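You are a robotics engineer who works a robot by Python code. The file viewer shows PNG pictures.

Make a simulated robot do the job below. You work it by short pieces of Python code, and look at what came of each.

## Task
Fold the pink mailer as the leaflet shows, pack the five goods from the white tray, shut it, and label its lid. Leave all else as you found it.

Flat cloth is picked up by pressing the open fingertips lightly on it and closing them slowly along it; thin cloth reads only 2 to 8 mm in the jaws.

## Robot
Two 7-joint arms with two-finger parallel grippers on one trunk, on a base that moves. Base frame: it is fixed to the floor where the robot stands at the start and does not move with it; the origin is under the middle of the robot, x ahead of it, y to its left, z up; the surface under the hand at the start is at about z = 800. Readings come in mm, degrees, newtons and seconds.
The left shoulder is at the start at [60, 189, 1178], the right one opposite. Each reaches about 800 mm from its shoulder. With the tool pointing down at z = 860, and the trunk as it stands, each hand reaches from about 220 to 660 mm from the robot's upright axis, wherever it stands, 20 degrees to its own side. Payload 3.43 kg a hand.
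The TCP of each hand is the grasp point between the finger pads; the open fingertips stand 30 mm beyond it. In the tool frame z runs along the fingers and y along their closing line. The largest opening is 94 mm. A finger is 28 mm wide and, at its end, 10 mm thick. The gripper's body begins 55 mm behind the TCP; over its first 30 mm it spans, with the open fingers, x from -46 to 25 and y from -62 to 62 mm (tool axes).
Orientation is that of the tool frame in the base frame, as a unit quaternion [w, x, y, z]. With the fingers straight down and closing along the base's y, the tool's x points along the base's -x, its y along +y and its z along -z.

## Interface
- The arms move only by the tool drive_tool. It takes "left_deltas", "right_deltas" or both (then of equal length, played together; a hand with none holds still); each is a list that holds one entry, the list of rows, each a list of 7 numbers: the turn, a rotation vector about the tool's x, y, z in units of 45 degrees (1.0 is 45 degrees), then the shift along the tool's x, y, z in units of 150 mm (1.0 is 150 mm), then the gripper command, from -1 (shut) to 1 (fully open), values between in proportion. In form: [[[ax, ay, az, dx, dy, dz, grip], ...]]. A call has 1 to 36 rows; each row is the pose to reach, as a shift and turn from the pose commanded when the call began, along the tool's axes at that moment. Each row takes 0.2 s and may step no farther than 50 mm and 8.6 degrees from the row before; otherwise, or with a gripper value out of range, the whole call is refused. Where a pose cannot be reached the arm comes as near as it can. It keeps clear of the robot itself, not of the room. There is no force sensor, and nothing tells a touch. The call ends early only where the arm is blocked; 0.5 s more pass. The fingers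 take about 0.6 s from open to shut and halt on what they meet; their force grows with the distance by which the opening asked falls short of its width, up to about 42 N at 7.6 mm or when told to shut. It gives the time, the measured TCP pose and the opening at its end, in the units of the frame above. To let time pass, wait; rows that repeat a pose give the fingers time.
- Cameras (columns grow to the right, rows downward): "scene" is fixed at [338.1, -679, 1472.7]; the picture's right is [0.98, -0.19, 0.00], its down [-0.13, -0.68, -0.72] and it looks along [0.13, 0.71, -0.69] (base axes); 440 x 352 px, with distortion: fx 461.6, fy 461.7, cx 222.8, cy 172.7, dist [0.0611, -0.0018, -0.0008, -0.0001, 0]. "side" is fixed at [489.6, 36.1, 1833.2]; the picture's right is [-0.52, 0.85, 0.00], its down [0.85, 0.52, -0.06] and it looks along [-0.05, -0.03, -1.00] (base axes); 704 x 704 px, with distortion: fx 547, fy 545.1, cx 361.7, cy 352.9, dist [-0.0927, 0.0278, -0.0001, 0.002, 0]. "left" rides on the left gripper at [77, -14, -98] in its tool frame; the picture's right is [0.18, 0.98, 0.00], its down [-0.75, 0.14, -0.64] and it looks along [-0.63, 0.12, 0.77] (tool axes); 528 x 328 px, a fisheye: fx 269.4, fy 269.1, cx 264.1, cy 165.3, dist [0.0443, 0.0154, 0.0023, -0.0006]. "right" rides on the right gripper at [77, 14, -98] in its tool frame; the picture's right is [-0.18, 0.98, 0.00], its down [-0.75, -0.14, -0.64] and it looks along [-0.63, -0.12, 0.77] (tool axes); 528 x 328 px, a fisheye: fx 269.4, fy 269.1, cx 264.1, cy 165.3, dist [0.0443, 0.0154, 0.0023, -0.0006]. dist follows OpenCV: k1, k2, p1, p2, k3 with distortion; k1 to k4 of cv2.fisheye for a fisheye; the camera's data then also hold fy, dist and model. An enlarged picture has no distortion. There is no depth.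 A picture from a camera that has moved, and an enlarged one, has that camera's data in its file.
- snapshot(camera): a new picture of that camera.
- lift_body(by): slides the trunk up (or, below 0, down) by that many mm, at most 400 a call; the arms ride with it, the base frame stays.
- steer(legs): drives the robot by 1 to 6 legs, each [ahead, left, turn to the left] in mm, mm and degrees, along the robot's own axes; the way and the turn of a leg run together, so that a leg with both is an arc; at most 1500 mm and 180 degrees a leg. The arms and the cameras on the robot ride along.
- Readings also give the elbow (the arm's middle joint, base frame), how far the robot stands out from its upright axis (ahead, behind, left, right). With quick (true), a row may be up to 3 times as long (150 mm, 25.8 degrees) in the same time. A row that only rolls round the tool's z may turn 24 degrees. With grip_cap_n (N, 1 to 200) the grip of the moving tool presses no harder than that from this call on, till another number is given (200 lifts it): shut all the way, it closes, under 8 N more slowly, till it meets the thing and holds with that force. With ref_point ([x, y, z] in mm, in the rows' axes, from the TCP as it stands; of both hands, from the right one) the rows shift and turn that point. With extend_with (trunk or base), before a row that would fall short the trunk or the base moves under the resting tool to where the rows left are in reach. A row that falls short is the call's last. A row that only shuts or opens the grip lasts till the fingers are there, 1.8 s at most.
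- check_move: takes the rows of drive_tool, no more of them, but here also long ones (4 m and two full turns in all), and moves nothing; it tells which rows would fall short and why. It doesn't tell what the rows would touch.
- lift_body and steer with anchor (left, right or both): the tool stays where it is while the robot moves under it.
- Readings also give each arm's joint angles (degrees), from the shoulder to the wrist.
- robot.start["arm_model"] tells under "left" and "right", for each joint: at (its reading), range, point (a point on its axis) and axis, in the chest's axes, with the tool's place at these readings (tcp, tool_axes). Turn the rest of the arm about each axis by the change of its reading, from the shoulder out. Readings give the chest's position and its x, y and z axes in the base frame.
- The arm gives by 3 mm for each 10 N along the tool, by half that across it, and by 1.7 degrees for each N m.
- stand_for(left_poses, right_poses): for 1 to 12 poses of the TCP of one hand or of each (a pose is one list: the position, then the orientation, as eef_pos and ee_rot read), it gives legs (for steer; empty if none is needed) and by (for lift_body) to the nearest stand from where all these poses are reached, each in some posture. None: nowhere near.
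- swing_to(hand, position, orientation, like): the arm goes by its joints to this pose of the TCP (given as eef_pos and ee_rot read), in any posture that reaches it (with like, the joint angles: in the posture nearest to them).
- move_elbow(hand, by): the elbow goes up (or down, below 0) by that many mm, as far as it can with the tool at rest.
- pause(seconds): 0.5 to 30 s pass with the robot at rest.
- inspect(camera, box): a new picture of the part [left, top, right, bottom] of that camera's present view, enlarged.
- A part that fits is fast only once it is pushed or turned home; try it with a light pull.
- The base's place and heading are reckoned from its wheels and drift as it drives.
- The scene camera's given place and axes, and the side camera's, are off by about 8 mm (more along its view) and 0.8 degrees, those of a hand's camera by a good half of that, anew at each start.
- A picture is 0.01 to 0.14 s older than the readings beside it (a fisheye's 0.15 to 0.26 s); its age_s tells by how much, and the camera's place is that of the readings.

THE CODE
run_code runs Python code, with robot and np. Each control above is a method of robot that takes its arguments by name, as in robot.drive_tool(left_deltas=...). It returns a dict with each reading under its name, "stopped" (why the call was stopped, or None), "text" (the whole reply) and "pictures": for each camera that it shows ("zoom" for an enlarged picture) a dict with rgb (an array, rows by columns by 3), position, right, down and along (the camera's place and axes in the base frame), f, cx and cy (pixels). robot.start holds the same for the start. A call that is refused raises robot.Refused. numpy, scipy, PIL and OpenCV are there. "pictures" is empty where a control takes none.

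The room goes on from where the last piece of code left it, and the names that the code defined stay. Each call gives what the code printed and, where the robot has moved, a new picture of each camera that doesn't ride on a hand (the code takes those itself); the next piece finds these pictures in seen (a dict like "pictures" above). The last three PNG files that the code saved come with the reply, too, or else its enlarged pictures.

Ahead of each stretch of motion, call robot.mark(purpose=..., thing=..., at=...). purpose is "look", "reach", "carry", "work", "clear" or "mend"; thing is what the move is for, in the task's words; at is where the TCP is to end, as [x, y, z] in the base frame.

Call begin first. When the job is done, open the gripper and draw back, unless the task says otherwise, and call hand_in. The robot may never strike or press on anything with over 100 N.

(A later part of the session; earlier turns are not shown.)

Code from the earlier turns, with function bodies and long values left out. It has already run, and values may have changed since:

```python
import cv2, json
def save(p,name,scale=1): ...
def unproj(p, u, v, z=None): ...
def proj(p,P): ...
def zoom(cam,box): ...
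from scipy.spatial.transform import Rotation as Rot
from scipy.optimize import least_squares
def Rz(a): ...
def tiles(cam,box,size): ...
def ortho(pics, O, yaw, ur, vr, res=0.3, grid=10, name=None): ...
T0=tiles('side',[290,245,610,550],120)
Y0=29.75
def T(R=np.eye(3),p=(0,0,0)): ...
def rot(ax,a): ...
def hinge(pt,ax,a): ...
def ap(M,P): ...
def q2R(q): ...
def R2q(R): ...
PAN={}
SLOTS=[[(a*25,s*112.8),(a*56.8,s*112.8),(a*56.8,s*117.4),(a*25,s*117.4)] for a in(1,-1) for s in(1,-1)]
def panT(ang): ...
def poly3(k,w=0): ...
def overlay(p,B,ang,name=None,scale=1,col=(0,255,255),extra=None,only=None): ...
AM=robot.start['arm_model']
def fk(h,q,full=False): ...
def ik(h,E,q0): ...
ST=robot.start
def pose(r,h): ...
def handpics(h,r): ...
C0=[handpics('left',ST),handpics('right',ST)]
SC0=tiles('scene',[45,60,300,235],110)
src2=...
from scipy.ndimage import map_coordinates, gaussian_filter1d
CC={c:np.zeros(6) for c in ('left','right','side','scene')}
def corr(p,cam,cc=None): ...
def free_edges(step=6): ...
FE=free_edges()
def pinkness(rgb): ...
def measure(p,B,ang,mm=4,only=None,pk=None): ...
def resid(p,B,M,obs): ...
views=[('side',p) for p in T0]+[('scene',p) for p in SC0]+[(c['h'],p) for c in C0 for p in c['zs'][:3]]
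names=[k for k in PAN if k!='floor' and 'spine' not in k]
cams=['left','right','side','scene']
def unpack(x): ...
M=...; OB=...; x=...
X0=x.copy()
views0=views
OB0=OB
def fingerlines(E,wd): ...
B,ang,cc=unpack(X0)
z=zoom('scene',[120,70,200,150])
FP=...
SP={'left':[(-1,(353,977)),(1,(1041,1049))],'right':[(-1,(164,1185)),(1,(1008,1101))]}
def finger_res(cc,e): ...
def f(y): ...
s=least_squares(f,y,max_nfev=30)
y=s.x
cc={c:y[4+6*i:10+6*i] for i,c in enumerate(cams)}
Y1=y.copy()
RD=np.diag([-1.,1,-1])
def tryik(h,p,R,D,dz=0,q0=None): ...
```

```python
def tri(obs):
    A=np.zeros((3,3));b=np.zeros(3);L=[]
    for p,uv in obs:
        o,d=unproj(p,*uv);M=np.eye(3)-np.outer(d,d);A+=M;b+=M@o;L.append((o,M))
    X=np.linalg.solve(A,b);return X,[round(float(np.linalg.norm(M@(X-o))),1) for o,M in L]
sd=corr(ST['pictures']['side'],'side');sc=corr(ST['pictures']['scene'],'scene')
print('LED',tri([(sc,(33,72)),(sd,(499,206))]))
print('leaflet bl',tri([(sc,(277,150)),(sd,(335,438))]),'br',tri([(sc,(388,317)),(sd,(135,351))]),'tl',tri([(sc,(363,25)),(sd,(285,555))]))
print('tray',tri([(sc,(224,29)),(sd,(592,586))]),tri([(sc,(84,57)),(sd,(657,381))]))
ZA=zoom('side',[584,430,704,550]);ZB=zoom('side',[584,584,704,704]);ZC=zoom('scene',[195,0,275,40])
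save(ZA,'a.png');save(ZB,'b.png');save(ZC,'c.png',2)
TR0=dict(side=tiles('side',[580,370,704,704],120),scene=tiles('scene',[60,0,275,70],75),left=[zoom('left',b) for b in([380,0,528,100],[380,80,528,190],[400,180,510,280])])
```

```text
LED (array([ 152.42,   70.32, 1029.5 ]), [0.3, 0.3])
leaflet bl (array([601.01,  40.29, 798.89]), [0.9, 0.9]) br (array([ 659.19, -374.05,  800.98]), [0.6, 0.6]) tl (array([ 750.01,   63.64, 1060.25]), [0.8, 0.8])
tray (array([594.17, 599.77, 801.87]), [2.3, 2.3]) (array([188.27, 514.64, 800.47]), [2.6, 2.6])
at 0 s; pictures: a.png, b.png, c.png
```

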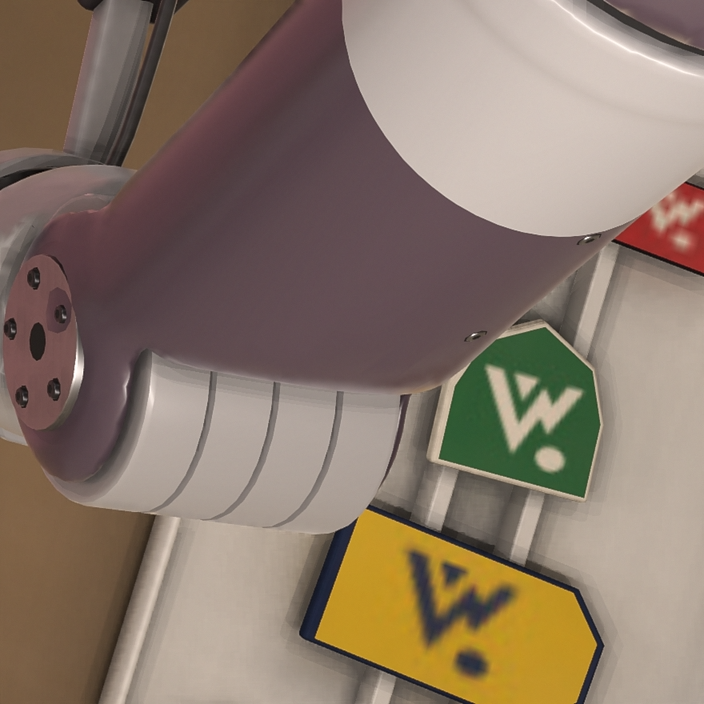

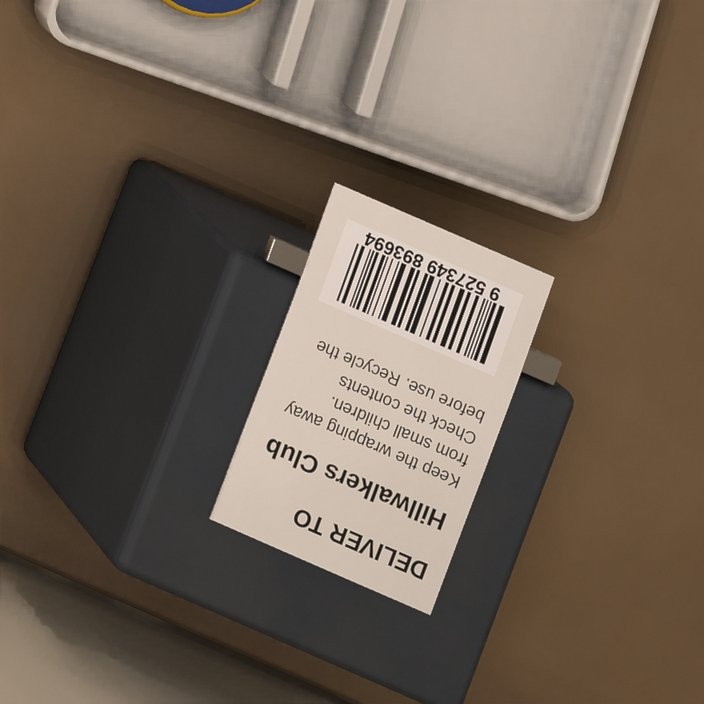

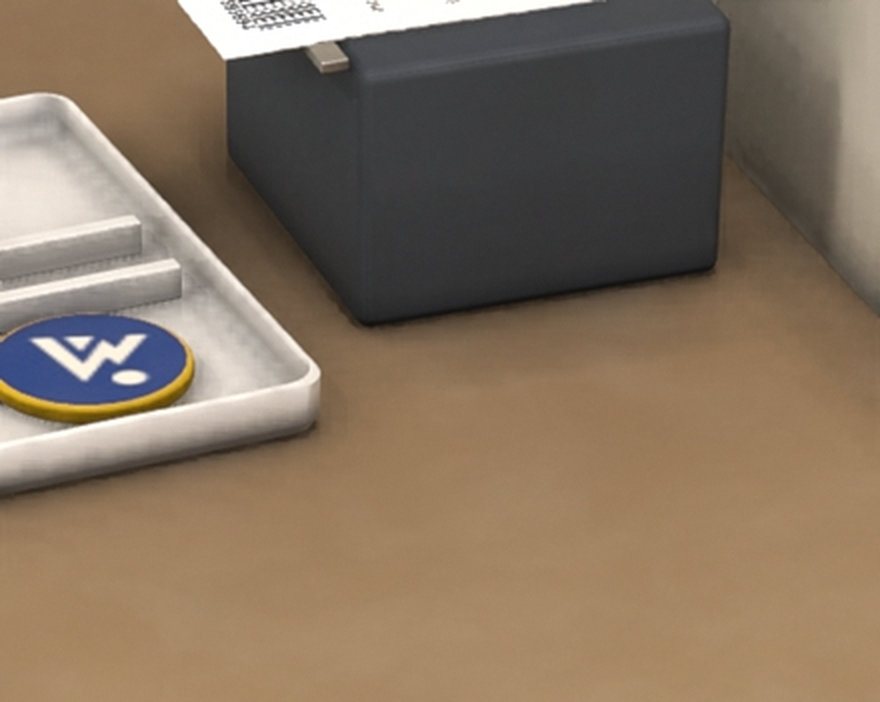

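```python
src3=r'''
from scipy.spatial.transform import Slerp
from scipy.interpolate import PchipInterpolator
def G(w): return float(np.clip(w/47.0-1,-1,1))
def rows_of(E0,path):
    out=[]
    for E,w in path:
        D=np.linalg.inv(E0)@E
        out.append([float(v) for v in np.r_[np.degrees(Rot.from_matrix(D[:3,:3]).as_rotvec())/45,D[:3,3]/150,G(w)]])
    return out
def dist(A,B): return np.linalg.norm(A[:3,3]-B[:3,3]),np.degrees(np.linalg.norm(Rot.from_matrix(A[:3,:3].T@B[:3,:3]).as_rotvec()))
def flow(keys,v=35,wv=7.5,n=None,ease=True,gv=25):
    # smooth path through keys [(E,width)], the first being the start (left out of the result)
    d=[max(dist(a[0],b[0])[0]/v,dist(a[0],b[0])[1]/wv,abs(a[1]-b[1])/gv,0.05) for a,b in zip(keys[:-1],keys[1:])]
    s=np.r_[0,np.cumsum(d)]
    Pp=PchipInterpolator(s,np.array([k[0][:3,3] for k in keys]));Rr=Slerp(s,Rot.from_matrix([k[0][:3,:3] for k in keys]))
    N=n or int(np.ceil(s[-1]+(1.0 if ease else 0)))
    while True:
        if ease and N>2:
            sp=np.ones(N);sp[0]=0.6;sp[-1]=0.4;t=np.cumsum(sp)/sp.sum()*s[-1]
        else: t=np.arange(1,N+1)/N*s[-1]
        t=np.minimum(t,s[-1])
        out=[(T(Rr(x).as_matrix(),Pp(x)),float(np.interp(x,s,[k[1] for k in keys]))) for x in t]
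        st=[dist(a[0],b[0]) for a,b in zip([keys[0]]+out[:-1],out)]
        if max(a for a,b in st)<49 and max(b for a,b in st)<8.5: return out
        N+=1
def to(h,*keys,**kw): return flow([(CMD[h],WID[h])]+list(keys),**kw)
def report(r,hs=('left','right')):
    for h in hs:
        E=pose(r,h);D=np.linalg.inv(BX)@E;C=np.linalg.inv(BX)@CMD[h]
        print(h,'box',D[:3,3].round(1),'err',(D[:3,3]-C[:3,3]).round(1),'rot',np.degrees(Rot.from_matrix(D[:3,:3]@C[:3,:3].T).as_rotvec()).round(1),'w',r[h+'_gripper_width'],'q',np.round(r[h+'_joint angles']).astype(int))
    print('t',r['time_s'],'chest z',r['chest position'][2],'stopped',r['stopped'])
def go(left=None,right=None,quiet=False,**kw):
    global LAST
    P={h:list(p) for h,p in (('left',left),('right',right)) if p}
    n=max(len(p) for p in P.values())
    for h in P: P[h]+= [P[h][-1]]*(n-len(P[h]))
    nc=int(np.ceil(n/36));sz=int(np.ceil(n/nc))
    for i in range(0,n,sz):
        a={h+'_deltas':[rows_of(CMD[h],P[h][i:i+sz])] for h in P}
        r=robot.drive_tool(**a,**kw);LAST=r
        for h in P: CMD[h],WID[h]=P[h][i:i+sz][-1]
        if r['stopped'] or 'short' in r['text']:
            print('!!',r['text']);report(r,P);raise RuntimeError('stopped')
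    if not quiet: report(r)
    return r
def check(left=None,right=None):
    P={h:list(p) for h,p in (('left',left),('right',right)) if p}
    n=max(len(p) for p in P.values())
    for h in P: P[h]+= [P[h][-1]]*(n-len(P[h]))
    idx=np.unique(np.linspace(0,n-1,min(n,36)).round().astype(int))
    r=robot.check_move(**{h+'_deltas':[rows_of(CMD[h],[P[h][i] for i in idx])] for h in P});print(n,'rows:',r['text'][:700])
def mark(purpose,thing,E): robot.mark(purpose=purpose,thing=thing,at=[float(v) for v in E[:3,3]])
def tipT(R,c,loc,B=None):
    # tool pose whose point loc (tool axes) is at c (box frame), R in the box frame
    return (BX if B is None else B)@T(R,np.array(c,float)-R@np.array(loc,float))
'''
exec(src3)
BX=T(Rz(Y1[3]),Y1[:3])
CMD={h:pose(ST,h) for h in('left','right')};WID={'left':94,'right':94};LAST=ST
RH=rot((0,1,0),-2.2)@Rz(90)@RD      # tool y = -u : the +y finger is the outer one
print(RH)
PADO=(0,47,30)
Lk=[(tipT(RD,(30,55,30),(0,0,30)),94),(tipT(RD,(30,55,4),(0,0,30)),94)]
pl=to('left',*Lk)
pl+=flow([pl[-1],(tipT(RD,(30,55,-4),(0,0,30)),94)],v=4,ease=False)
pr=to('right',(tipT(RH,(-160,-80,14),PADO),94))
check(pl,pr)
```

```text
[[-0.   -1.    0.04]
 [-1.    0.    0.  ]
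 [-0.   -0.04 -1.  ]]
17 rows: every row is in reach
at 0 s; pictures: scene, side
```

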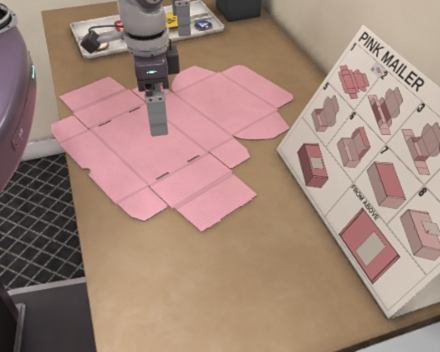

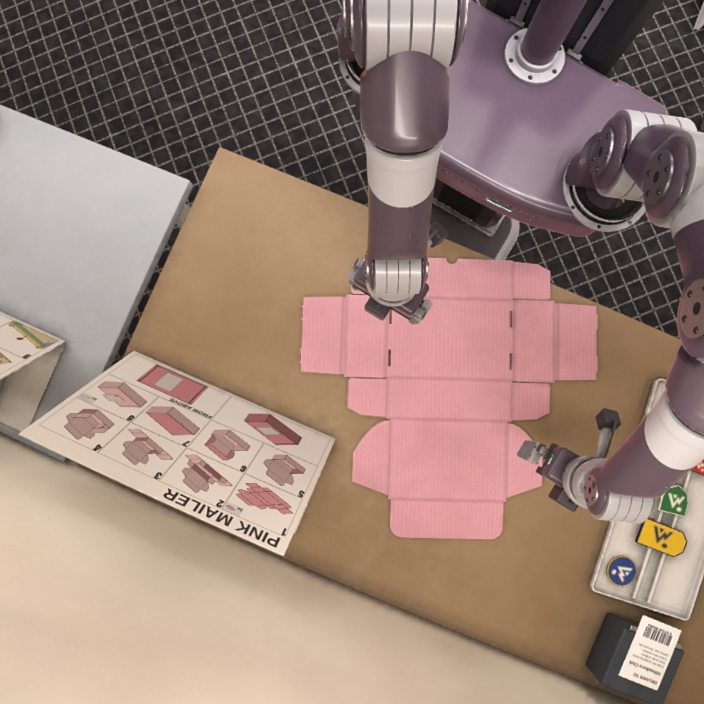

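```python
mark('reach','pink mailer: pin the floor, hook the front wall',pr[-1][0])
r=go(pl,pr)
C1=[handpics('left',r),handpics('right',r)]
overlay(corr(C1[1]['full'],'right'),BX,{},'a.png',2,extra=fingerlines(C1[1]['E'],94))
overlay(corr(C1[0]['full'],'left'),BX,{},'b.png',2,extra=fingerlines(C1[0]['E'],94))
print(r['text'])
```

```text
left box [30.6 56.2 36.3] err [ 0.6  1.2 10.3] rot [-0.  -0.1 -0.1] w 93.6 q [  1  35  42 108   0  -5  28]
right box [-113.6  -78.3   45.9] err [0.6 1.7 0.2] rot [ 0.1 -0.3 -0. ] w 94.0 q [-43  24  56  97 -32   1 -44]
t 4.6 chest z 1177.9 stopped None
time_s: 4.6
left_eef_pos: [325.4, 194.5, 833.0]
left_ee_rot: [0.001, -0.253, 0.968, 0.0]
left_gripper_width: 93.6
left_joint angles: [1.2, 35.2, 41.6, 107.9, 0.0, -4.7, 28.1]
left_elbow: [315.8, 192.2, 1308.9]
right_eef_pos: [265.9, 6.5, 842.6]
right_ee_rot: [-0.019, 0.863, -0.504, 0.01]
right_gripper_width: 94.0
right_joint angles: [-43.4, 23.8, 56.5, 96.6, -32.2, 0.8, -44.0]
right_elbow: [225.1, -33.2, 1316.2]
left joints allow a turn about the tool's z of: [360.0, -300.0]
right joints allow a turn about the tool's z of: [240.0, -260.0]
trunk travel left (down, up): [-750.0, 240.0]
robot x, y, heading: [-1.2, -3.2, -0.1]
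stands out: [389.0, 230.0, 255.0, 282.0]
chest position: [-0.7, -0.5, 1177.9]
chest axes: [[1.0, 0.0, 0.001], [0.0, 1.0, 0.0002], [-0.001, -0.0002, 1.0]]
at 5 s; pictures: scene, side, a.png, b.png
```

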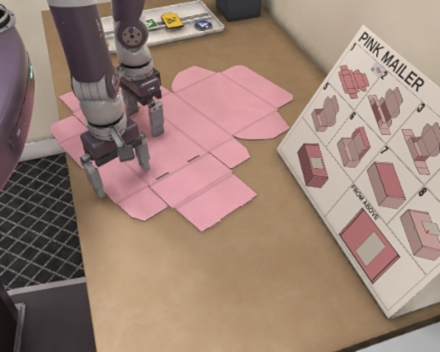

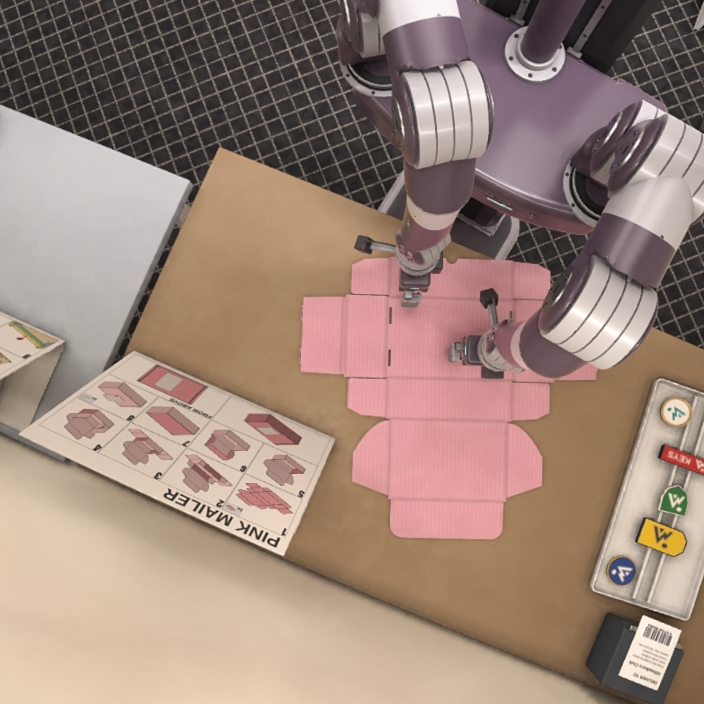

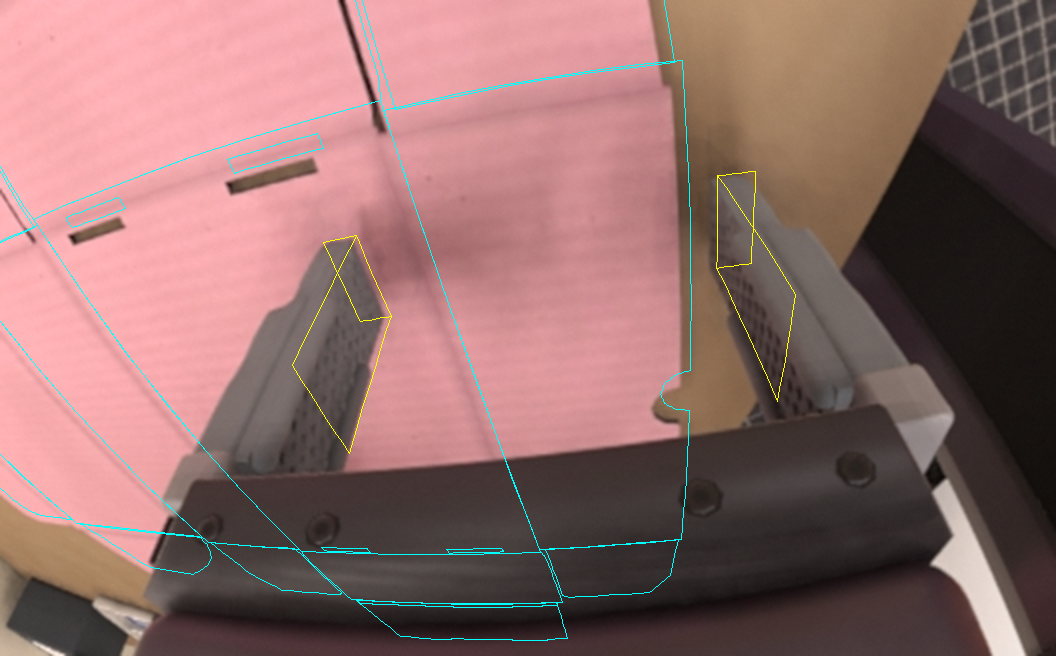

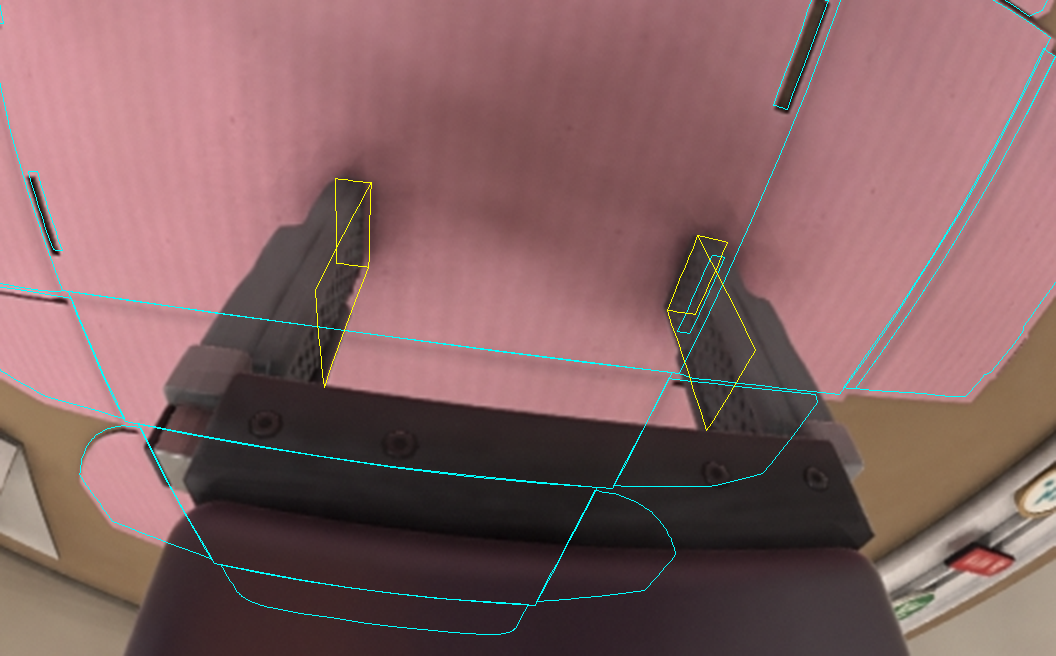

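```python
def fit_view(cam,pics,B,ang,cc,mms=(10,5,2.5),only=None):
    cc=cc.copy()
    for mm in mms:
        O=[measure(corr(p,cam,cc),B,ang,mm,only) for p in pics];M=panT(ang)
        def f(c):
            r=np.concatenate([resid(corr(p,cam,c),B,M,o) for p,o in zip(pics,O)])/0.5
            return np.r_[np.sign(r)*np.sqrt(np.log1p(r*r)),(c-cc)/np.r_[2,2,2,15,15,15]]
        s=least_squares(f,cc);cc=s.x
    return cc,O,np.median(np.abs(s.fun))
for c in C0+C1:
    c['pics']=[c['full']]+c['zs'][:3]
    cc,O,m=fit_view(c['h'],c['pics'],BX,{},CC[c['h']]);c['obs']=O;c['cc']=cc
    print(c['h'],cc,[len(o) for o in O],m)
    R=np.array([c['full'][k] for k in('right','down','along')]).T;D=np.linalg.inv(c['E'])@T(R,c['full']['position']);print(D.round(3)[:3])
```

```text
left [ 0.06  0.57  0.49 -1.37  1.85 -5.24] [102, 99, 72, 51] 0.21732020205582767
[[  0.18  -0.75  -0.63  76.  ]
 [  0.98   0.14   0.12 -13.4 ]
 [ -0.    -0.64   0.77 -97.72]]
right [ 0.08 -0.17  0.09 -4.37  0.26  7.71] [133, 75, 126, 120] 0.3223197252139924
[[ -0.18  -0.75  -0.63  77.49]
 [  0.98  -0.14  -0.12  16.01]
 [ -0.    -0.64   0.77 -95.78]]
left [ 0.23  0.48  0.59 -1.73 -0.11 -4.38] [62, 21, 3, 33] 0.2024992754151174
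[[  0.18  -0.76  -0.63  76.86]
 [  0.98   0.14   0.12 -14.96]
 [ -0.    -0.64   0.77 -98.54]]
right [ 0.13 -0.34 -0.04  0.05 -5.38  3.11] [59, 19, 30, 25] 0.13587546792393107
[[ -0.18  -0.75  -0.63  77.05]
 [  0.98  -0.14  -0.12  14.08]
 [ -0.    -0.64   0.77 -96.14]]
at 5 s; pictures: none, as the robot has not moved
```

```python
def camT(p):
    R=np.array([p[k] for k in('right','down','along')],float).T;U,_,Vt=np.linalg.svd(R);return T(U@Vt,p['position'])
def withT(p,M):
    q=dict(p);q['position']=M[:3,3];q['right'],q['down'],q['along']=M[:3,:3].T;return q
def dT(c): return T(Rot.from_rotvec(np.radians(c[:3])).as_matrix(),c[3:6])
Ds={h:[np.linalg.inv(c['E'])@camT(c['full']) for c in C0+C1 if c['h']==h] for h in('left','right')}
Mi=np.diag([1,-1,1.]);Mx=np.diag([-1,1,1.])
Rn=Rot.from_matrix([D[:3,:3] for D in Ds['left']]+[Mi@D[:3,:3]@Mx for D in Ds['right']])
print(np.degrees((Rn*Rn.mean().inv()).as_rotvec()))
Rn=Rn.mean().as_matrix()
MN={'left':T(Rn,(77,-14,-98)),'right':T(Mi@Rn@Mx,(77,14,-98))}
for c in C0+C1:
    H=camT(c['full'])@np.linalg.inv(MN[c['h']]);c['Hc']=H;print(c['h'],H[:3,3],c['E'][:3,3],np.degrees(Rot.from_matrix(H[:3,:3]).as_rotvec()))
print([CMD[h][:3,3] for h in CMD])
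# a second picture: is its place the same?
print(robot.snapshot(camera='right')['pictures']['right']['position'],C1[1]['full']['position'])
CS=C0+C1
fixed=[(c,p,o) for (c,p),o in zip(views0,OB0) if c in('side','scene')]
def f(y,zc=True):
    B=T(Rz(y[3]),y[:3]);cc={c:y[4+6*i:10+6*i] for i,c in enumerate(cams)};M=panT({});e=y[28:33];sc_=y[33]
    Bs=B@np.diag([sc_,sc_,1,1])
    r=[resid(corr(p,c,cc[c]),Bs,M,o) for c,p,o in fixed];pr=[];fr=[]
    for i,c in enumerate(CS):
        n=y[34+6*i:40+6*i];H=c['Hc']@dT(n);Mc=H@MN[c['h']]@dT(cc[c['h']])
        r+=[resid(withT(p,Mc),Bs,M,o) for p,o in zip(c['pics'],c['obs'])]
        pr.append(n/np.r_[.1,.1,.1,.8,.8,.8]);pr.append((H[:3,3]-c['E'][:3,3])/1.0)
    for c in C0:
        p=withT(c['fz'],MN[c['h']]@dT(cc[c['h']]))
        for (sx,sy),uv in FP[c['h']]: fr+=list((proj(p,(sx*e[0],sy*47.0,30+e[1]))[0]-((np.array(uv)+.5)/2.4-.5))*140/p['f']/0.25)
        for sy,uv in SP[c['h']]: fr+=list((proj(p,(e[2],sy*e[3],e[4]))[0]-((np.array(uv)+.5)/2.4-.5))*70/p['f']/0.12)
    r=np.concatenate(r)/0.5;r=np.sign(r)*np.sqrt(np.log1p(r*r))*0.5
    pr+=[cc[c]/np.r_[[.46]*3,4,4,7]/(0.7 if c in('left','right') else 1) for c in cams]
    return np.r_[r,np.concatenate(pr),fr,(e[0]-14)/1,e[1]/2,(e[2]-25)/3,(e[4]+60)/10,(sc_-1)/.01]
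y=np.r_[Y1,1,np.zeros(24)]
s=least_squares(f,y,max_nfev=30,x_scale='jac');y=s.x
print(y[:4],y[28:33],'scale',round(y[33],4));cc={c:y[4+6*i:10+6*i] for i,c in enumerate(cams)};print(cc);print(y[34:].reshape(-1,6));print(s.fun[-33:])
print('sd',np.sqrt(np.diag(np.linalg.inv(s.jac.T@s.jac)))[:4])
```

```text
[[-0.05  0.05 -0.01]
 [-0.02  0.1  -0.09]
 [ 0.03 -0.09 -0.03]
 [ 0.03 -0.07  0.13]]
left [442.52 361.21 981.46] [441.6 360.5 981.8] [   0.02 -179.84    0.1 ]
right [348.95   0.42 994.58] [349.3  -1.6 996.7] [  -0.05 -179.97    0.13]
left [325.75 193.76 833.41] [325.4 194.5 833. ] [-45.64 174.11  -0.02]
right [265.64   6.47 840.81] [265.9   6.5 842.6] [-153.65   89.5    -1.67]
[array([325.41, 193.18, 822.66]), array([266.2 ,   4.74, 842.44])]
[288.  -69.7 937.9] [288.  -69.7 937.9]
[325.8  132.68 800.45  29.4 ] [ 13.75  -1.02  23.59  21.46 -62.78] scale 0.9896
{'left': array([ 0.11,  0.5 ,  0.48, -1.45,  2.63, -5.62]), 'right': array([ 0.04, -0.27,  0.07, -0.6 , -0.8 ,  6.79]), 'side': array([-0.13, -0.02,  0.33,  1.16,  0.69, 11.46]), 'scene': array([-0.26,  0.42,  0.47, -3.42,  0.21, 11.22])}
[[-0.06  0.01  0.    0.88  0.04 -0.15]
 [-0.08 -0.   -0.01 -0.46 -0.3  -0.72]
 [-0.06  0.07  0.09  0.33  0.93  0.54]
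 [ 0.11 -0.02  0.04  1.58 -0.28 -1.32]]
[ 1.03 -0.86  0.05  1.6  -0.45  0.69 -0.21  1.26  0.12 -1.31 -0.03  0.67 -0.08  0.06  0.01 -0.35  0.02  0.78  1.38 -1.1  -0.12  0.42 -1.18 -0.45  0.01  0.05
 -0.03  0.15 -0.25 -0.51 -0.47 -0.28 -1.04]
sd [0.36 0.35 1.55 0.08]
at 5 s; pictures: none, as the robot has not moved
```

```python
s=least_squares(lambda y:np.r_[f(y),(y[2]+1-802.7)/0.6],y,max_nfev=30,x_scale='jac');y=s.x
print(y[:4],y[28:33],'scale',round(y[33],4));cc={c:y[4+6*i:10+6*i] for i,c in enumerate(cams)};print(cc);print(y[34:].reshape(-1,6))
CC.update({c:cc[c].copy() for c in cams});SCL=float(y[33]);BX=T(Rz(y[3]),y[:3])
for k,(par,pt,ax,poly) in list(PAN.items()):
    PAN[k]=(par,None if pt is None else tuple(np.array(pt)*SCL),ax,[(u*SCL,v*SCL) for u,v in poly])
SLOTS=[[(u*SCL,v*SCL) for u,v in sl] for sl in SLOTS];FE=free_edges()
print({k:np.round(PAN[k][1],1) for k in PAN if k!='floor' and not k.endswith('R')})
for h,i in(('left',0),('right',1)):
    E_start=C0[i]['E'][:3,3]
    errs=[np.zeros(3),C0[i]['Hc'][:3,3]-E_start,C1[i]['E'][:3,3]-CMD[h][:3,3],C1[i]['Hc'][:3,3]-CMD[h][:3,3]]
    m=np.mean(errs,0)
    if h=='left': m[2]=np.mean([errs[0][2],errs[1][2]])
    print(h,m);CMD[h]=T(CMD[h][:3,:3],CMD[h][:3,3]+m)
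report(LAST)
z=zoom('right',[200,0,440,150]);overlay(corr(z,'right'),BX,{},'a.png',1.8,extra=fingerlines(C1[1]['Hc'],94))
```

```text
[325.79 132.65 801.54  29.4 ] [ 13.75  -1.95  23.59  21.47 -63.71] scale 0.9893
{'left': array([ 0.1 ,  0.5 ,  0.48, -1.45,  3.22, -6.35]), 'right': array([ 0.04, -0.27,  0.07, -0.6 , -0.22,  6.07]), 'side': array([-0.13, -0.01,  0.33,  1.19,  0.61, 10.74]), 'scene': array([-0.26,  0.42,  0.47, -3.46, -0.55, 10.83])}
[[-0.05  0.01  0.    0.91 -0.03 -0.17]
 [-0.09  0.   -0.01 -0.47 -0.28 -0.75]
 [-0.06  0.07  0.09  0.32  0.91  0.46]
 [ 0.11 -0.03  0.04  1.53 -0.32 -1.33]]
{'front': array([-76.2,   0. ,   0. ]), 'back': array([76.2,  0. ,  0. ]), 'lid': array([152.8,   0. ,   0. ]), 'tuck': array([301.9,   0. ,   0. ]), 'earFL': array([  0. , 116.9,   0. ]), 'earBL': array([  0. , 116.9,   0. ]), 'sideL': array([  0. , 120.2,   0. ]), 'spineL': array([  0. , 197.2,   0. ]), 'innerL': array([  0. , 203.8,   0. ]), 'flapL': array([  0. , 109.1,   0. ])}
left [ 0.31  0.65 -0.17]
right [-0.3   1.38 -0.9 ]
left box [30.  54.1 31.5] err [ 0.   0.7 10.5] rot [-0.  -0.1 -0.1] w 93.6 q [  1  35  42 108   0  -5  28]
right box [-114.1  -80.5   41.1] err [0.2 0.3 1.1] rot [ 0.1 -0.3 -0. ] w 94.0 q [-43  24  56  97 -32   1 -44]
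t 4.6 chest z 1177.9 stopped None
at 5 s; pictures: a.png
```

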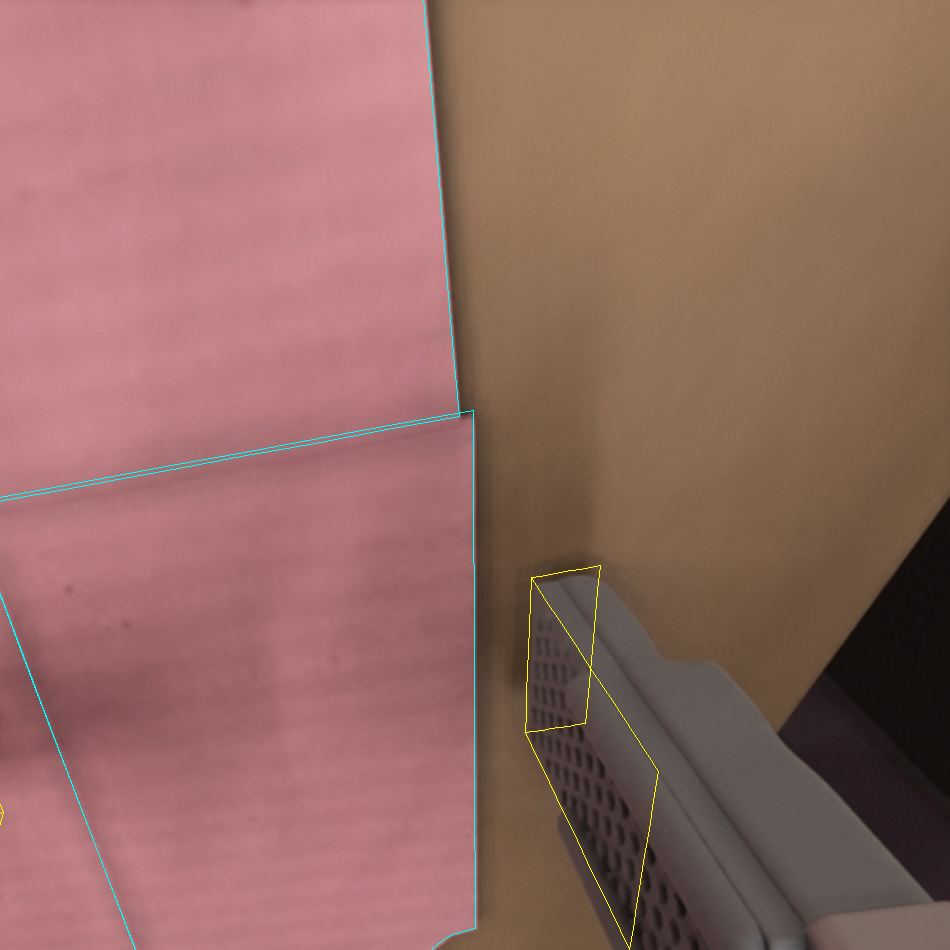

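```python
RH=rot((0,1,0),-2.8)@Rz(90)@RD
def fw(phi,r,dw=-1.0): return (tipT(RH,(-76.2-r*np.cos(np.radians(phi)),-80,r*np.sin(np.radians(phi))+dw),PADO),94)
p=[(tipT(RH,c,PADO),94) for c in [(-158.5,-80,3),(-157,-80,-2.5),(-153,-80,-2.5),(-149,-80,-2.5),(-147.5,-80,-2.0)]]
p+=[fw(a,71.3) for a in (3,8,15,24)]
mark('work','front wall of the pink mailer',fw(112,60)[0])
r=go(right=p)
save(zoom('scene',[50,120,200,240]),'a.png',2);save(robot.snapshot(camera='right')['pictures']['right'],'b.png',2)
```

```text
left box [29.8 53.1 31. ] err [-0.1 -0.2 10. ] rot [ 0.1 -0.   0.2] w 93.6 q [  1  35  42 108   1  -5  28]
right box [-96.  -80.8  61.7] err [-0.2 -0.8  1.4] rot [-0.3 -0.1  0.2] w 94.0 q [-43  29  42 105 -30   2 -46]
t 6.9 chest z 1177.9 stopped None
at 7 s; pictures: scene, side, a.png, b.png
```

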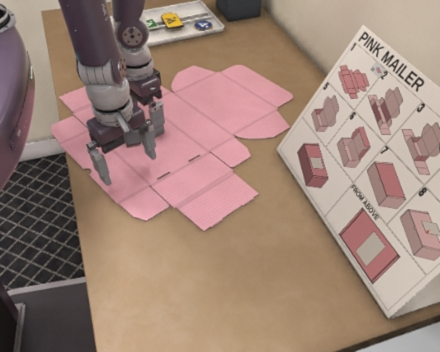

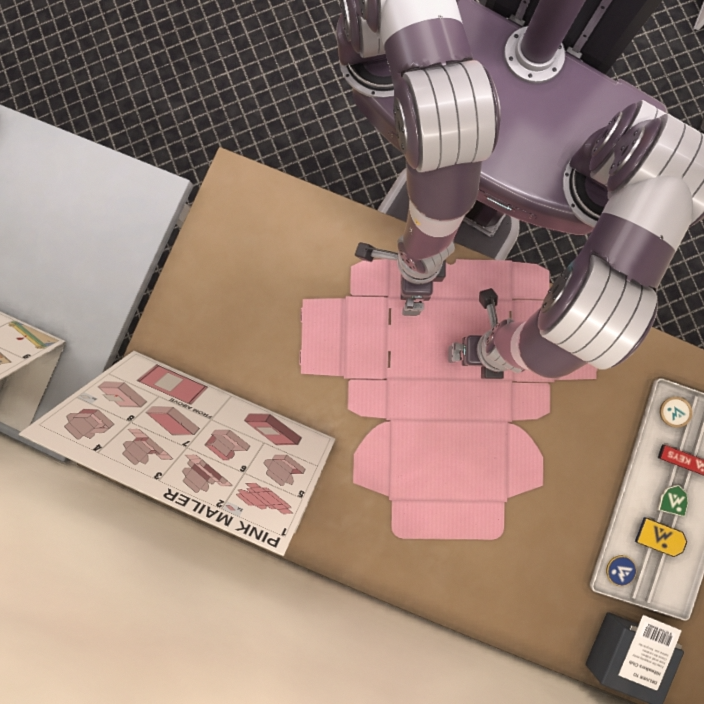

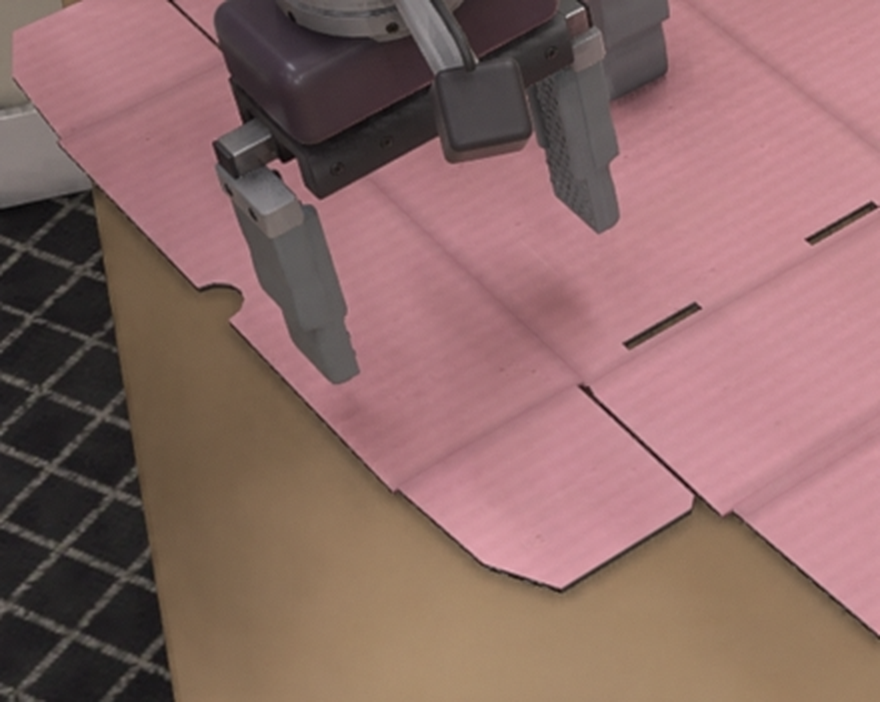

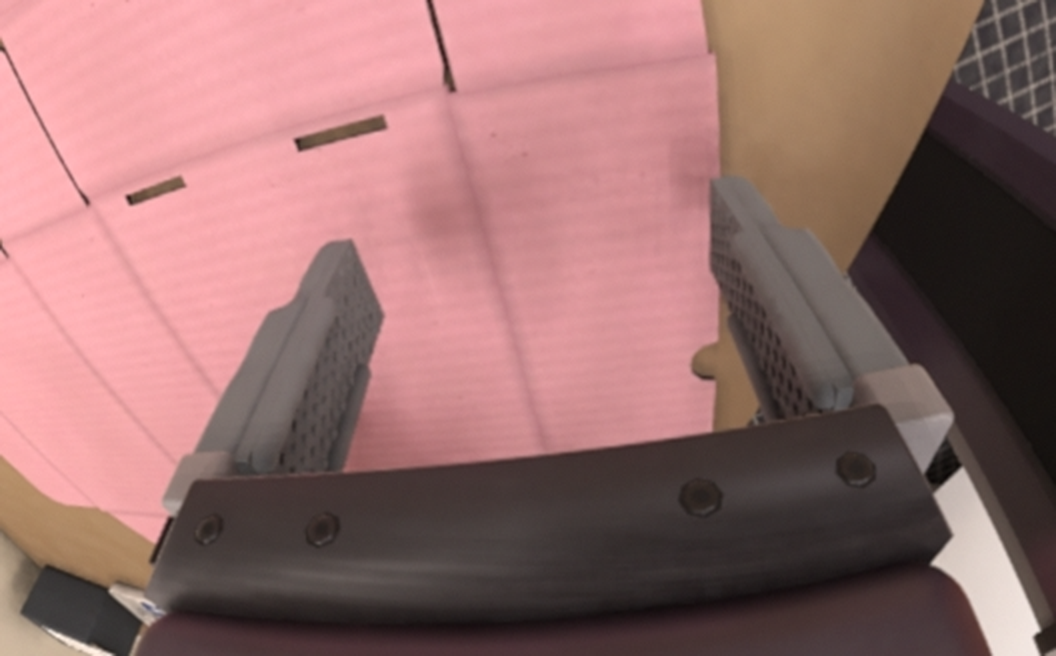

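```python
src4=r'''
def rob(r): return np.sign(r)*np.sqrt(np.log1p(r*r))
def fitbox(views,B,ang,free=(),mms=(6,3,2),only=None,verbose=True):
    ang=dict(ang);free=list(free)
    yaw=np.degrees(np.arctan2(B[1,0],B[0,0]));x0=np.r_[B[0,3],B[1,3],yaw,[ang.get(k,0) for k in free]];x=x0.copy()
    def un(x):
        a=dict(ang);a.update(zip(free,x[3:]));return T(Rz(x[2]),(x[0],x[1],B[2,3])),a
    for mm in mms:
        Bn,a=un(x);O=[measure(p,Bn,a,mm,only) for p in views]
        def f(x):
            Bn,a=un(x);M=panT(a)
            return np.r_[rob(np.concatenate([resid(p,Bn,M,o) for p,o in zip(views,O)])/0.5),(x-x0)/30]
        s=least_squares(f,x);x=s.x
    if verbose: print('fit',x.round(2),'n',sum(len(o) for o in O),'med',np.median(np.abs(s.fun)).round(2))
    return un(x)
def Z(cam,box): return corr(zoom(cam,box),cam)
def snap(cam): return corr(robot.snapshot(camera=cam)['pictures'][cam],cam)
'''
exec(src4)
V=[Z('side',[290,245,610,550]),Z('scene',[45,60,300,240])]
B1,_=fitbox(V,BX,{})
print((np.linalg.inv(BX)@B1).round(3))
save(zoom('scene',[85,140,145,190]),'a.png',2.4)
save(zoom('right',[335,75,415,150]),'b.png',1.8)
```

```text
fit [327.18 132.46  29.96] n 523 med 0.26
[[ 1.   -0.01  0.    1.11]
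 [ 0.01  1.    0.   -0.85]
 [ 0.    0.    1.    0.  ]
 [ 0.    0.    0.    1.  ]]
at 7 s; pictures: a.png, b.png
```

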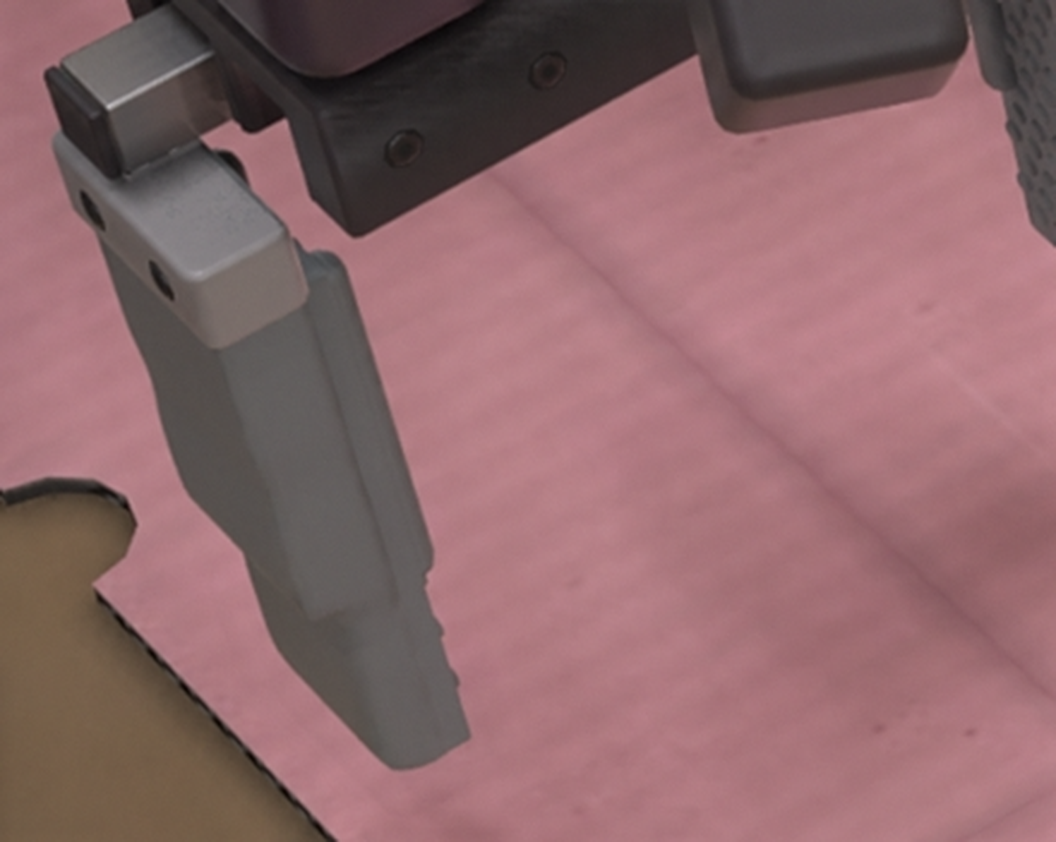

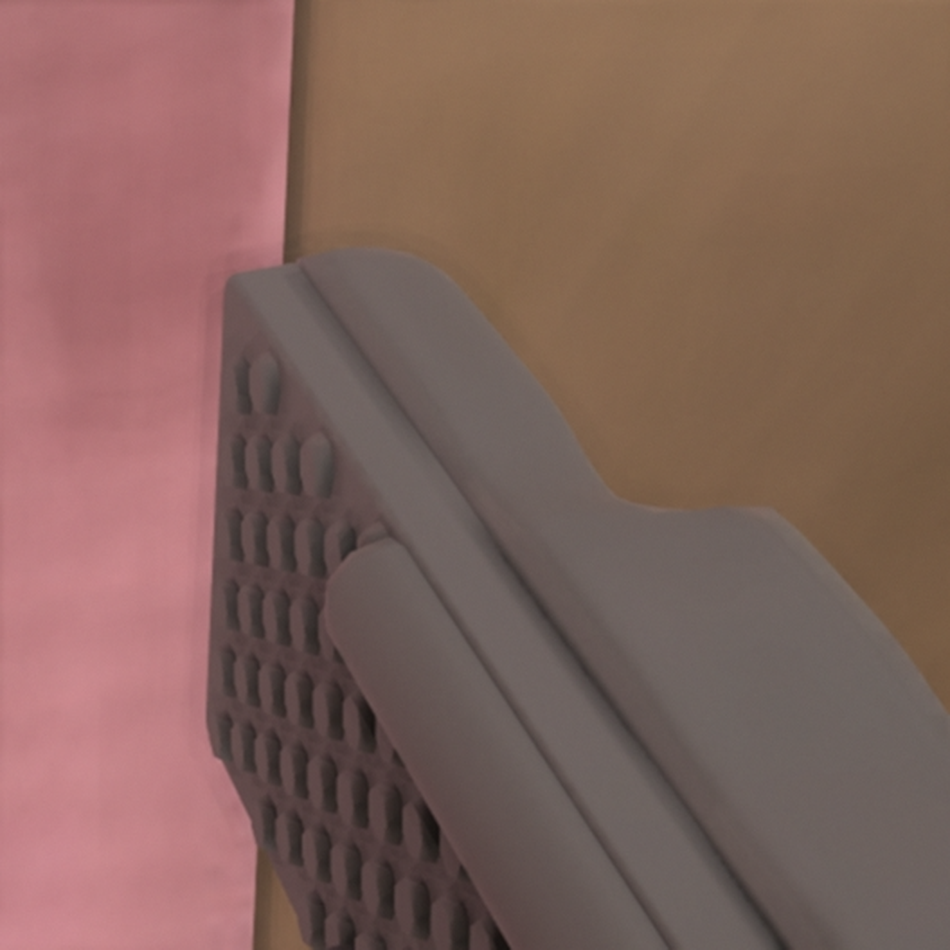

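```python
BX=B1
sdz=Z('side',[340,180,690,360]);sd=corr(ST['pictures']['side'],'side')
ed=np.array([ap(np.linalg.inv(BX),unproj(sd,*uv,800.5)) for uv in [(219,149),(366,208),(551,283),(676,335)]]);print(ed)
def earR(which,g):
    g=np.radians(g);s=1 if which=='back' else -1
    z=np.array([-s*np.sin(g),-np.cos(g),0]);x=np.array([s*np.cos(g),-np.sin(g),0]);return np.array([x,np.cross(z,x),z]).T
def wallT(which,phi): return hinge(PAN[which][1],PAN[which][2],phi)
def ikbox(h,Eb,D,q0,dz=0):
    return ik(h,T(np.eye(3),(D,0,801.5-1177.5-dz))@Eb,q0)
for D in (400,430):
    print(D);q=np.array([50,60,50,70,70,-90,-70.])
    Eg=T(earR('front',20),(-140,180,0))
    best=None
    for j5 in(-70,70):
        for j7 in(-70,70):
            qq,e=ikbox('left',Eg,D,[50,60,50,70,j5,-90,j7])
            if e<1: best=qq
    q=best
    for phi in(0,30,60,90,125):
        q,e=ikbox('left',wallT('front',phi)@Eg,D,q);print(' front',phi,q.round(0),round(e,1))
    for g in(20,12):
        Eg=T(earR('back',g),(130,150,0))
        for phi,ro in((125,0),(90,0),(60,3),(30,8),(0,12)):
            q2,e=ikbox('left',hinge((0,-120,0),(1,0,0),ro)@wallT('back',phi)@Eg,D,q if phi==125 else q2);print(' back',g,phi,q2.round(0),round(e,1))
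```

```text
[[-366.33 -452.36   -1.04]
 [-249.88 -162.41   -1.04]
 [-111.55  192.97   -1.04]
 [ -16.78  438.73   -1.04]]
400
 front 0 [  55.   81.   49.   63. -124.  -83.   79.] 0.0
 front 30 [  51.   67.   49.   78. -121.  -72.  106.] 0.0
 front 60 [  43.   59.   44.   87. -120.  -68.  140.] 0.0
 front 90 [  35.   85.  -12.  116. -121.  -65.  170.] 9.3
 front 125 [  32.   85.  -12.  127. -100.  -58.  170.] 115.0
 back 20 125 [  24.   96.  -20.   99. -104.  -75.  149.] 0.0
 back 20 90 [  22.   87.  -12.  101. -101.  -70.  170.] 61.6
 back 20 60 [ 19.  82. -12. 115. -84. -62. 170.] 149.8
 back 20 30 [ 15.  78. -12. 126. -65. -56. 170.] 229.4
 back 20 0 [ 13.  77. -12. 132. -50. -51. 170.] 302.3
 back 12 125 [  24.  101.  -20.   90. -109.  -83.  154.] 0.0
 back 12 90 [  23.   91.  -12.   97. -102.  -77.  170.] 66.2
 back 12 60 [ 20.  86. -12. 113. -85. -69. 170.] 150.4
 back 12 30 [ 17.  81. -12. 126. -66. -64. 170.] 225.6
 back 12 0 [ 17.  80. -12. 134. -52. -60. 170.] 295.3
430
 front 0 [  49.   82.   47.   61. -119.  -85.   81.] 0.0
 front 30 [  46.   68.   47.   76. -116.  -75.  108.] 0.0
 front 60 [  39.   61.   41.   84. -117.  -70.  143.] 0.0
 front 90 [  33.   85.  -12.  113. -117.  -67.  170.] 19.7
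 front 125 [ 30.  84. -12. 124. -97. -60. 170.] 126.2
 back 20 125 [  22.   97.  -20.   92. -104.  -76.  155.] 0.0
 back 20 90 [ 20.  88. -12.  98. -98. -69. 170.] 74.4
 back 20 60 [ 17.  82. -12. 112. -81. -62. 170.] 162.2
 back 20 30 [ 13.  78. -12. 122. -62. -54. 170.] 241.7
 back 20 0 [ 10.  82. -12.  86.  64.  53. 113.] 143.0
 back 12 125 [  23.  103.  -21.   82. -108.  -85.  160.] 0.0
 back 12 90 [ 21.  91. -12.  94. -99. -77. 170.] 79.5
 back 12 60 [ 19.  85. -12. 110. -81. -69. 170.] 163.1
 back 12 30 [ 15.  81. -12. 122. -63. -62. 170.] 238.4
 back 12 0 [ 12.  78. -12. 129. -46. -55. 170.] 308.0
at 7 s; pictures: 095_zoom.png
```

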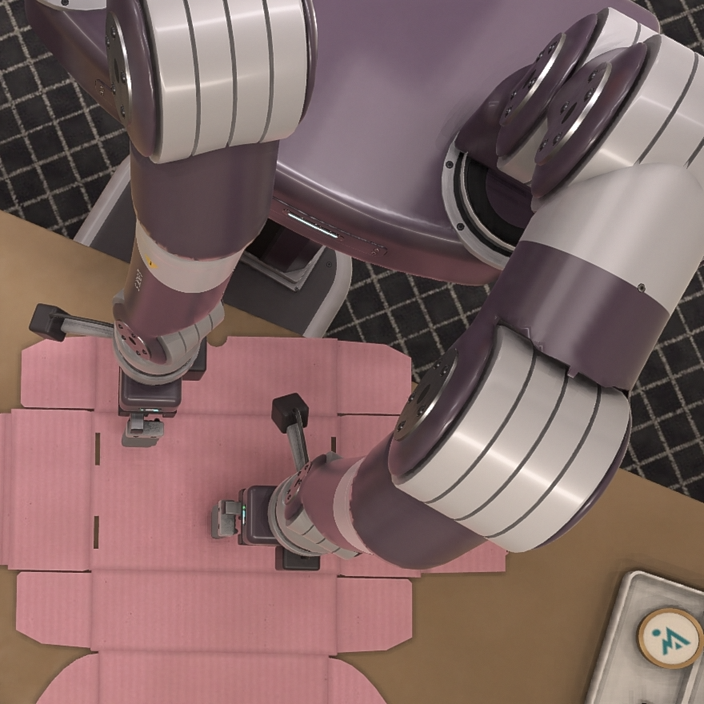

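```python
def seq(h,Es,D,q0,dz=0,lab=None):
    q=q0
    for i,E in enumerate(Es):
        q,e=ikbox(h,E,D,q,dz);print('  ',lab[i] if lab else i,q.round(0),round(e,1))
    return q
PH=((0,12),(30,8),(60,3),(90,0),(110,0),(125,0))
for D,dz in((400,0),(430,0),(430,-60)):
    for g in(20,12):
        print('ear',D,dz,g)
        Eg=T(earR('back',g),(130,145,0))
        seq('left',[hinge((0,-120,0),(1,0,0),ro)@wallT('back',phi)@Eg for phi,ro in PH],D,[15,70,20,50,-100,-100,-70],dz,PH)
for D in(400,):
    print('flap',D)
    Eg=T(earR('back',-15)@Rz(180),(232,150,0))
    seq('left',[hinge((0,-120,0),(1,0,0),ro)@wallT('back',phi)@Eg for phi,ro in PH],D,[15,70,20,50,-100,-100,100],0,PH)
print('front hook left')
for D in(400,430):
    R_=rot((0,1,0),-15)@Rz(-90)@RD
    seq('left',[T(R_,np.array(c)-R_@np.array([0,-47,30])) for c in[(-153,112,-14),(-130,100,45),(-80,90,60),(-35,80,45)]],D,AM['left']['at'])
```

```text
ear 400 0 20
   (0, 12) [  15.  117.  -12.   20. -120. -107.  -39.] 23.6
   (30, 8) [  15.  115.  -12.   20. -123. -106.  -68.] 3.2
   (60, 3) [  16.  132.  -24.    4. -119. -109.  -89.] 17.1
   (90, 0) [  19.  136.  -24.    4. -116. -107. -121.] 50.1
   (110, 0) [  21.  139.  -24.    4. -112. -107. -143.] 71.0
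   (125, 0) [  22.  142.  -24.    4. -108. -106. -160.] 80.4
ear 400 0 12
   (0, 12) [  16.  118.  -12.   20. -117. -104.  -39.] 7.2
   (30, 8) [  16.  129.  -19.    4. -115. -108.  -59.] 0.0
   (60, 3) [  18.  135.  -24.    4. -113. -108.  -90.] 16.0
   (90, 0) [  20.  138.  -24.    4. -110. -109. -122.] 38.7
   (110, 0) [  21.  141.  -24.    4. -108. -109. -144.] 54.5
   (125, 0) [  22.  143.  -24.    4. -106. -109. -161.] 61.5
ear 430 0 20
   (0, 12) [  15.  115.  -12.   20. -119. -103.  -37.] 42.4
   (30, 8) [  14.  114.  -12.   20. -122. -102.  -67.] 22.2
   (60, 3) [  16.  129.  -21.    4. -119. -105.  -88.] 0.0
   (90, 0) [  18.  134.  -24.    4. -115. -104. -119.] 32.4
   (110, 0) [  20.  137.  -24.    4. -112. -103. -141.] 54.2
   (125, 0) [  21.  140.  -24.    4. -108. -103. -158.] 64.3
ear 430 0 12
   (0, 12) [  16.  116.  -12.   20. -115. -101.  -37.] 25.5
   (30, 8) [  16.  116.  -12.   20. -116. -101.  -67.] 12.4
   (60, 3) [  17.  130.  -20.    4. -112. -105.  -89.] 0.0
   (90, 0) [  19.  137.  -24.    4. -109. -106. -120.] 21.5
   (110, 0) [  20.  139.  -24.    4. -107. -106. -142.] 37.9
   (125, 0) [  21.  141.  -24.    4. -105. -106. -159.] 45.5
ear 430 -60 20
   (0, 12) [  14.  110.  -12.   20. -118. -109.  -33.] 25.7
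   (30, 8) [  14.  109.  -12.   20. -121. -108.  -62.] 6.7
   (60, 3) [  15.  125.  -24.    4. -117. -111.  -82.] 14.7
   (90, 0) [  18.  128.  -24.    4. -114. -110. -113.] 50.8
   (110, 0) [  19.  131.  -24.    4. -111. -109. -135.] 74.3
   (125, 0) [  20.  134.  -24.    4. -107. -108. -152.] 86.4
ear 430 -60 12
   (0, 12) [  15.  111.  -12.   20. -114. -106.  -33.] 8.3
   (30, 8) [  15.  120.  -16.    5. -113. -109.  -54.] 0.0
   (60, 3) [  17.  128.  -24.    4. -110. -110.  -83.] 15.9
   (90, 0) [  19.  131.  -24.    4. -108. -111. -115.] 41.6
   (110, 0) [  20.  133.  -24.    4. -106. -111. -136.] 59.5
   (125, 0) [  20.  136.  -24.    4. -104. -111. -153.] 68.6
flap 400
   (0, 12) [  16.  117.  -12.   20. -100.  -82.  143.] 11.1
   (30, 8) [ 16. 125. -16.   7. -92. -93. 123.] 0.0
   (60, 3) [  18.  134.  -24.    4.  -85. -107.   98.] 15.6
   (90, 0) [  18.  138.  -24.    4.  -83. -113.   67.] 60.7
   (110, 0) [  18.  141.  -24.    4.  -86. -113.   43.] 104.1
   (125, 0) [  18.  144.  -24.    4.  -92. -113.   23.] 125.4
front hook left
   0 [-24.  33.  51. 116.  11. -34. -76.] 0.0
   1 [-24.  23.  43. 123.  15. -23. -81.] 0.0
   2 [-22.  27.  33. 119.  23. -14. -91.] 0.0
   3 [ -20.   37.   25.  113.   30.  -10. -100.] 0.0
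   0 [-20.  35.  46. 113.  10. -30. -79.] 0.0
   1 [-21.  26.  38. 120.  16. -19. -85.] 0.0
   2 [-19.  32.  26. 117.  27. -11. -98.] 0.0
   3 [ -19.   45.   13.  114.   40.   -7. -112.] 0.0
at 7 s; pictures: none, as the robot has not moved
```

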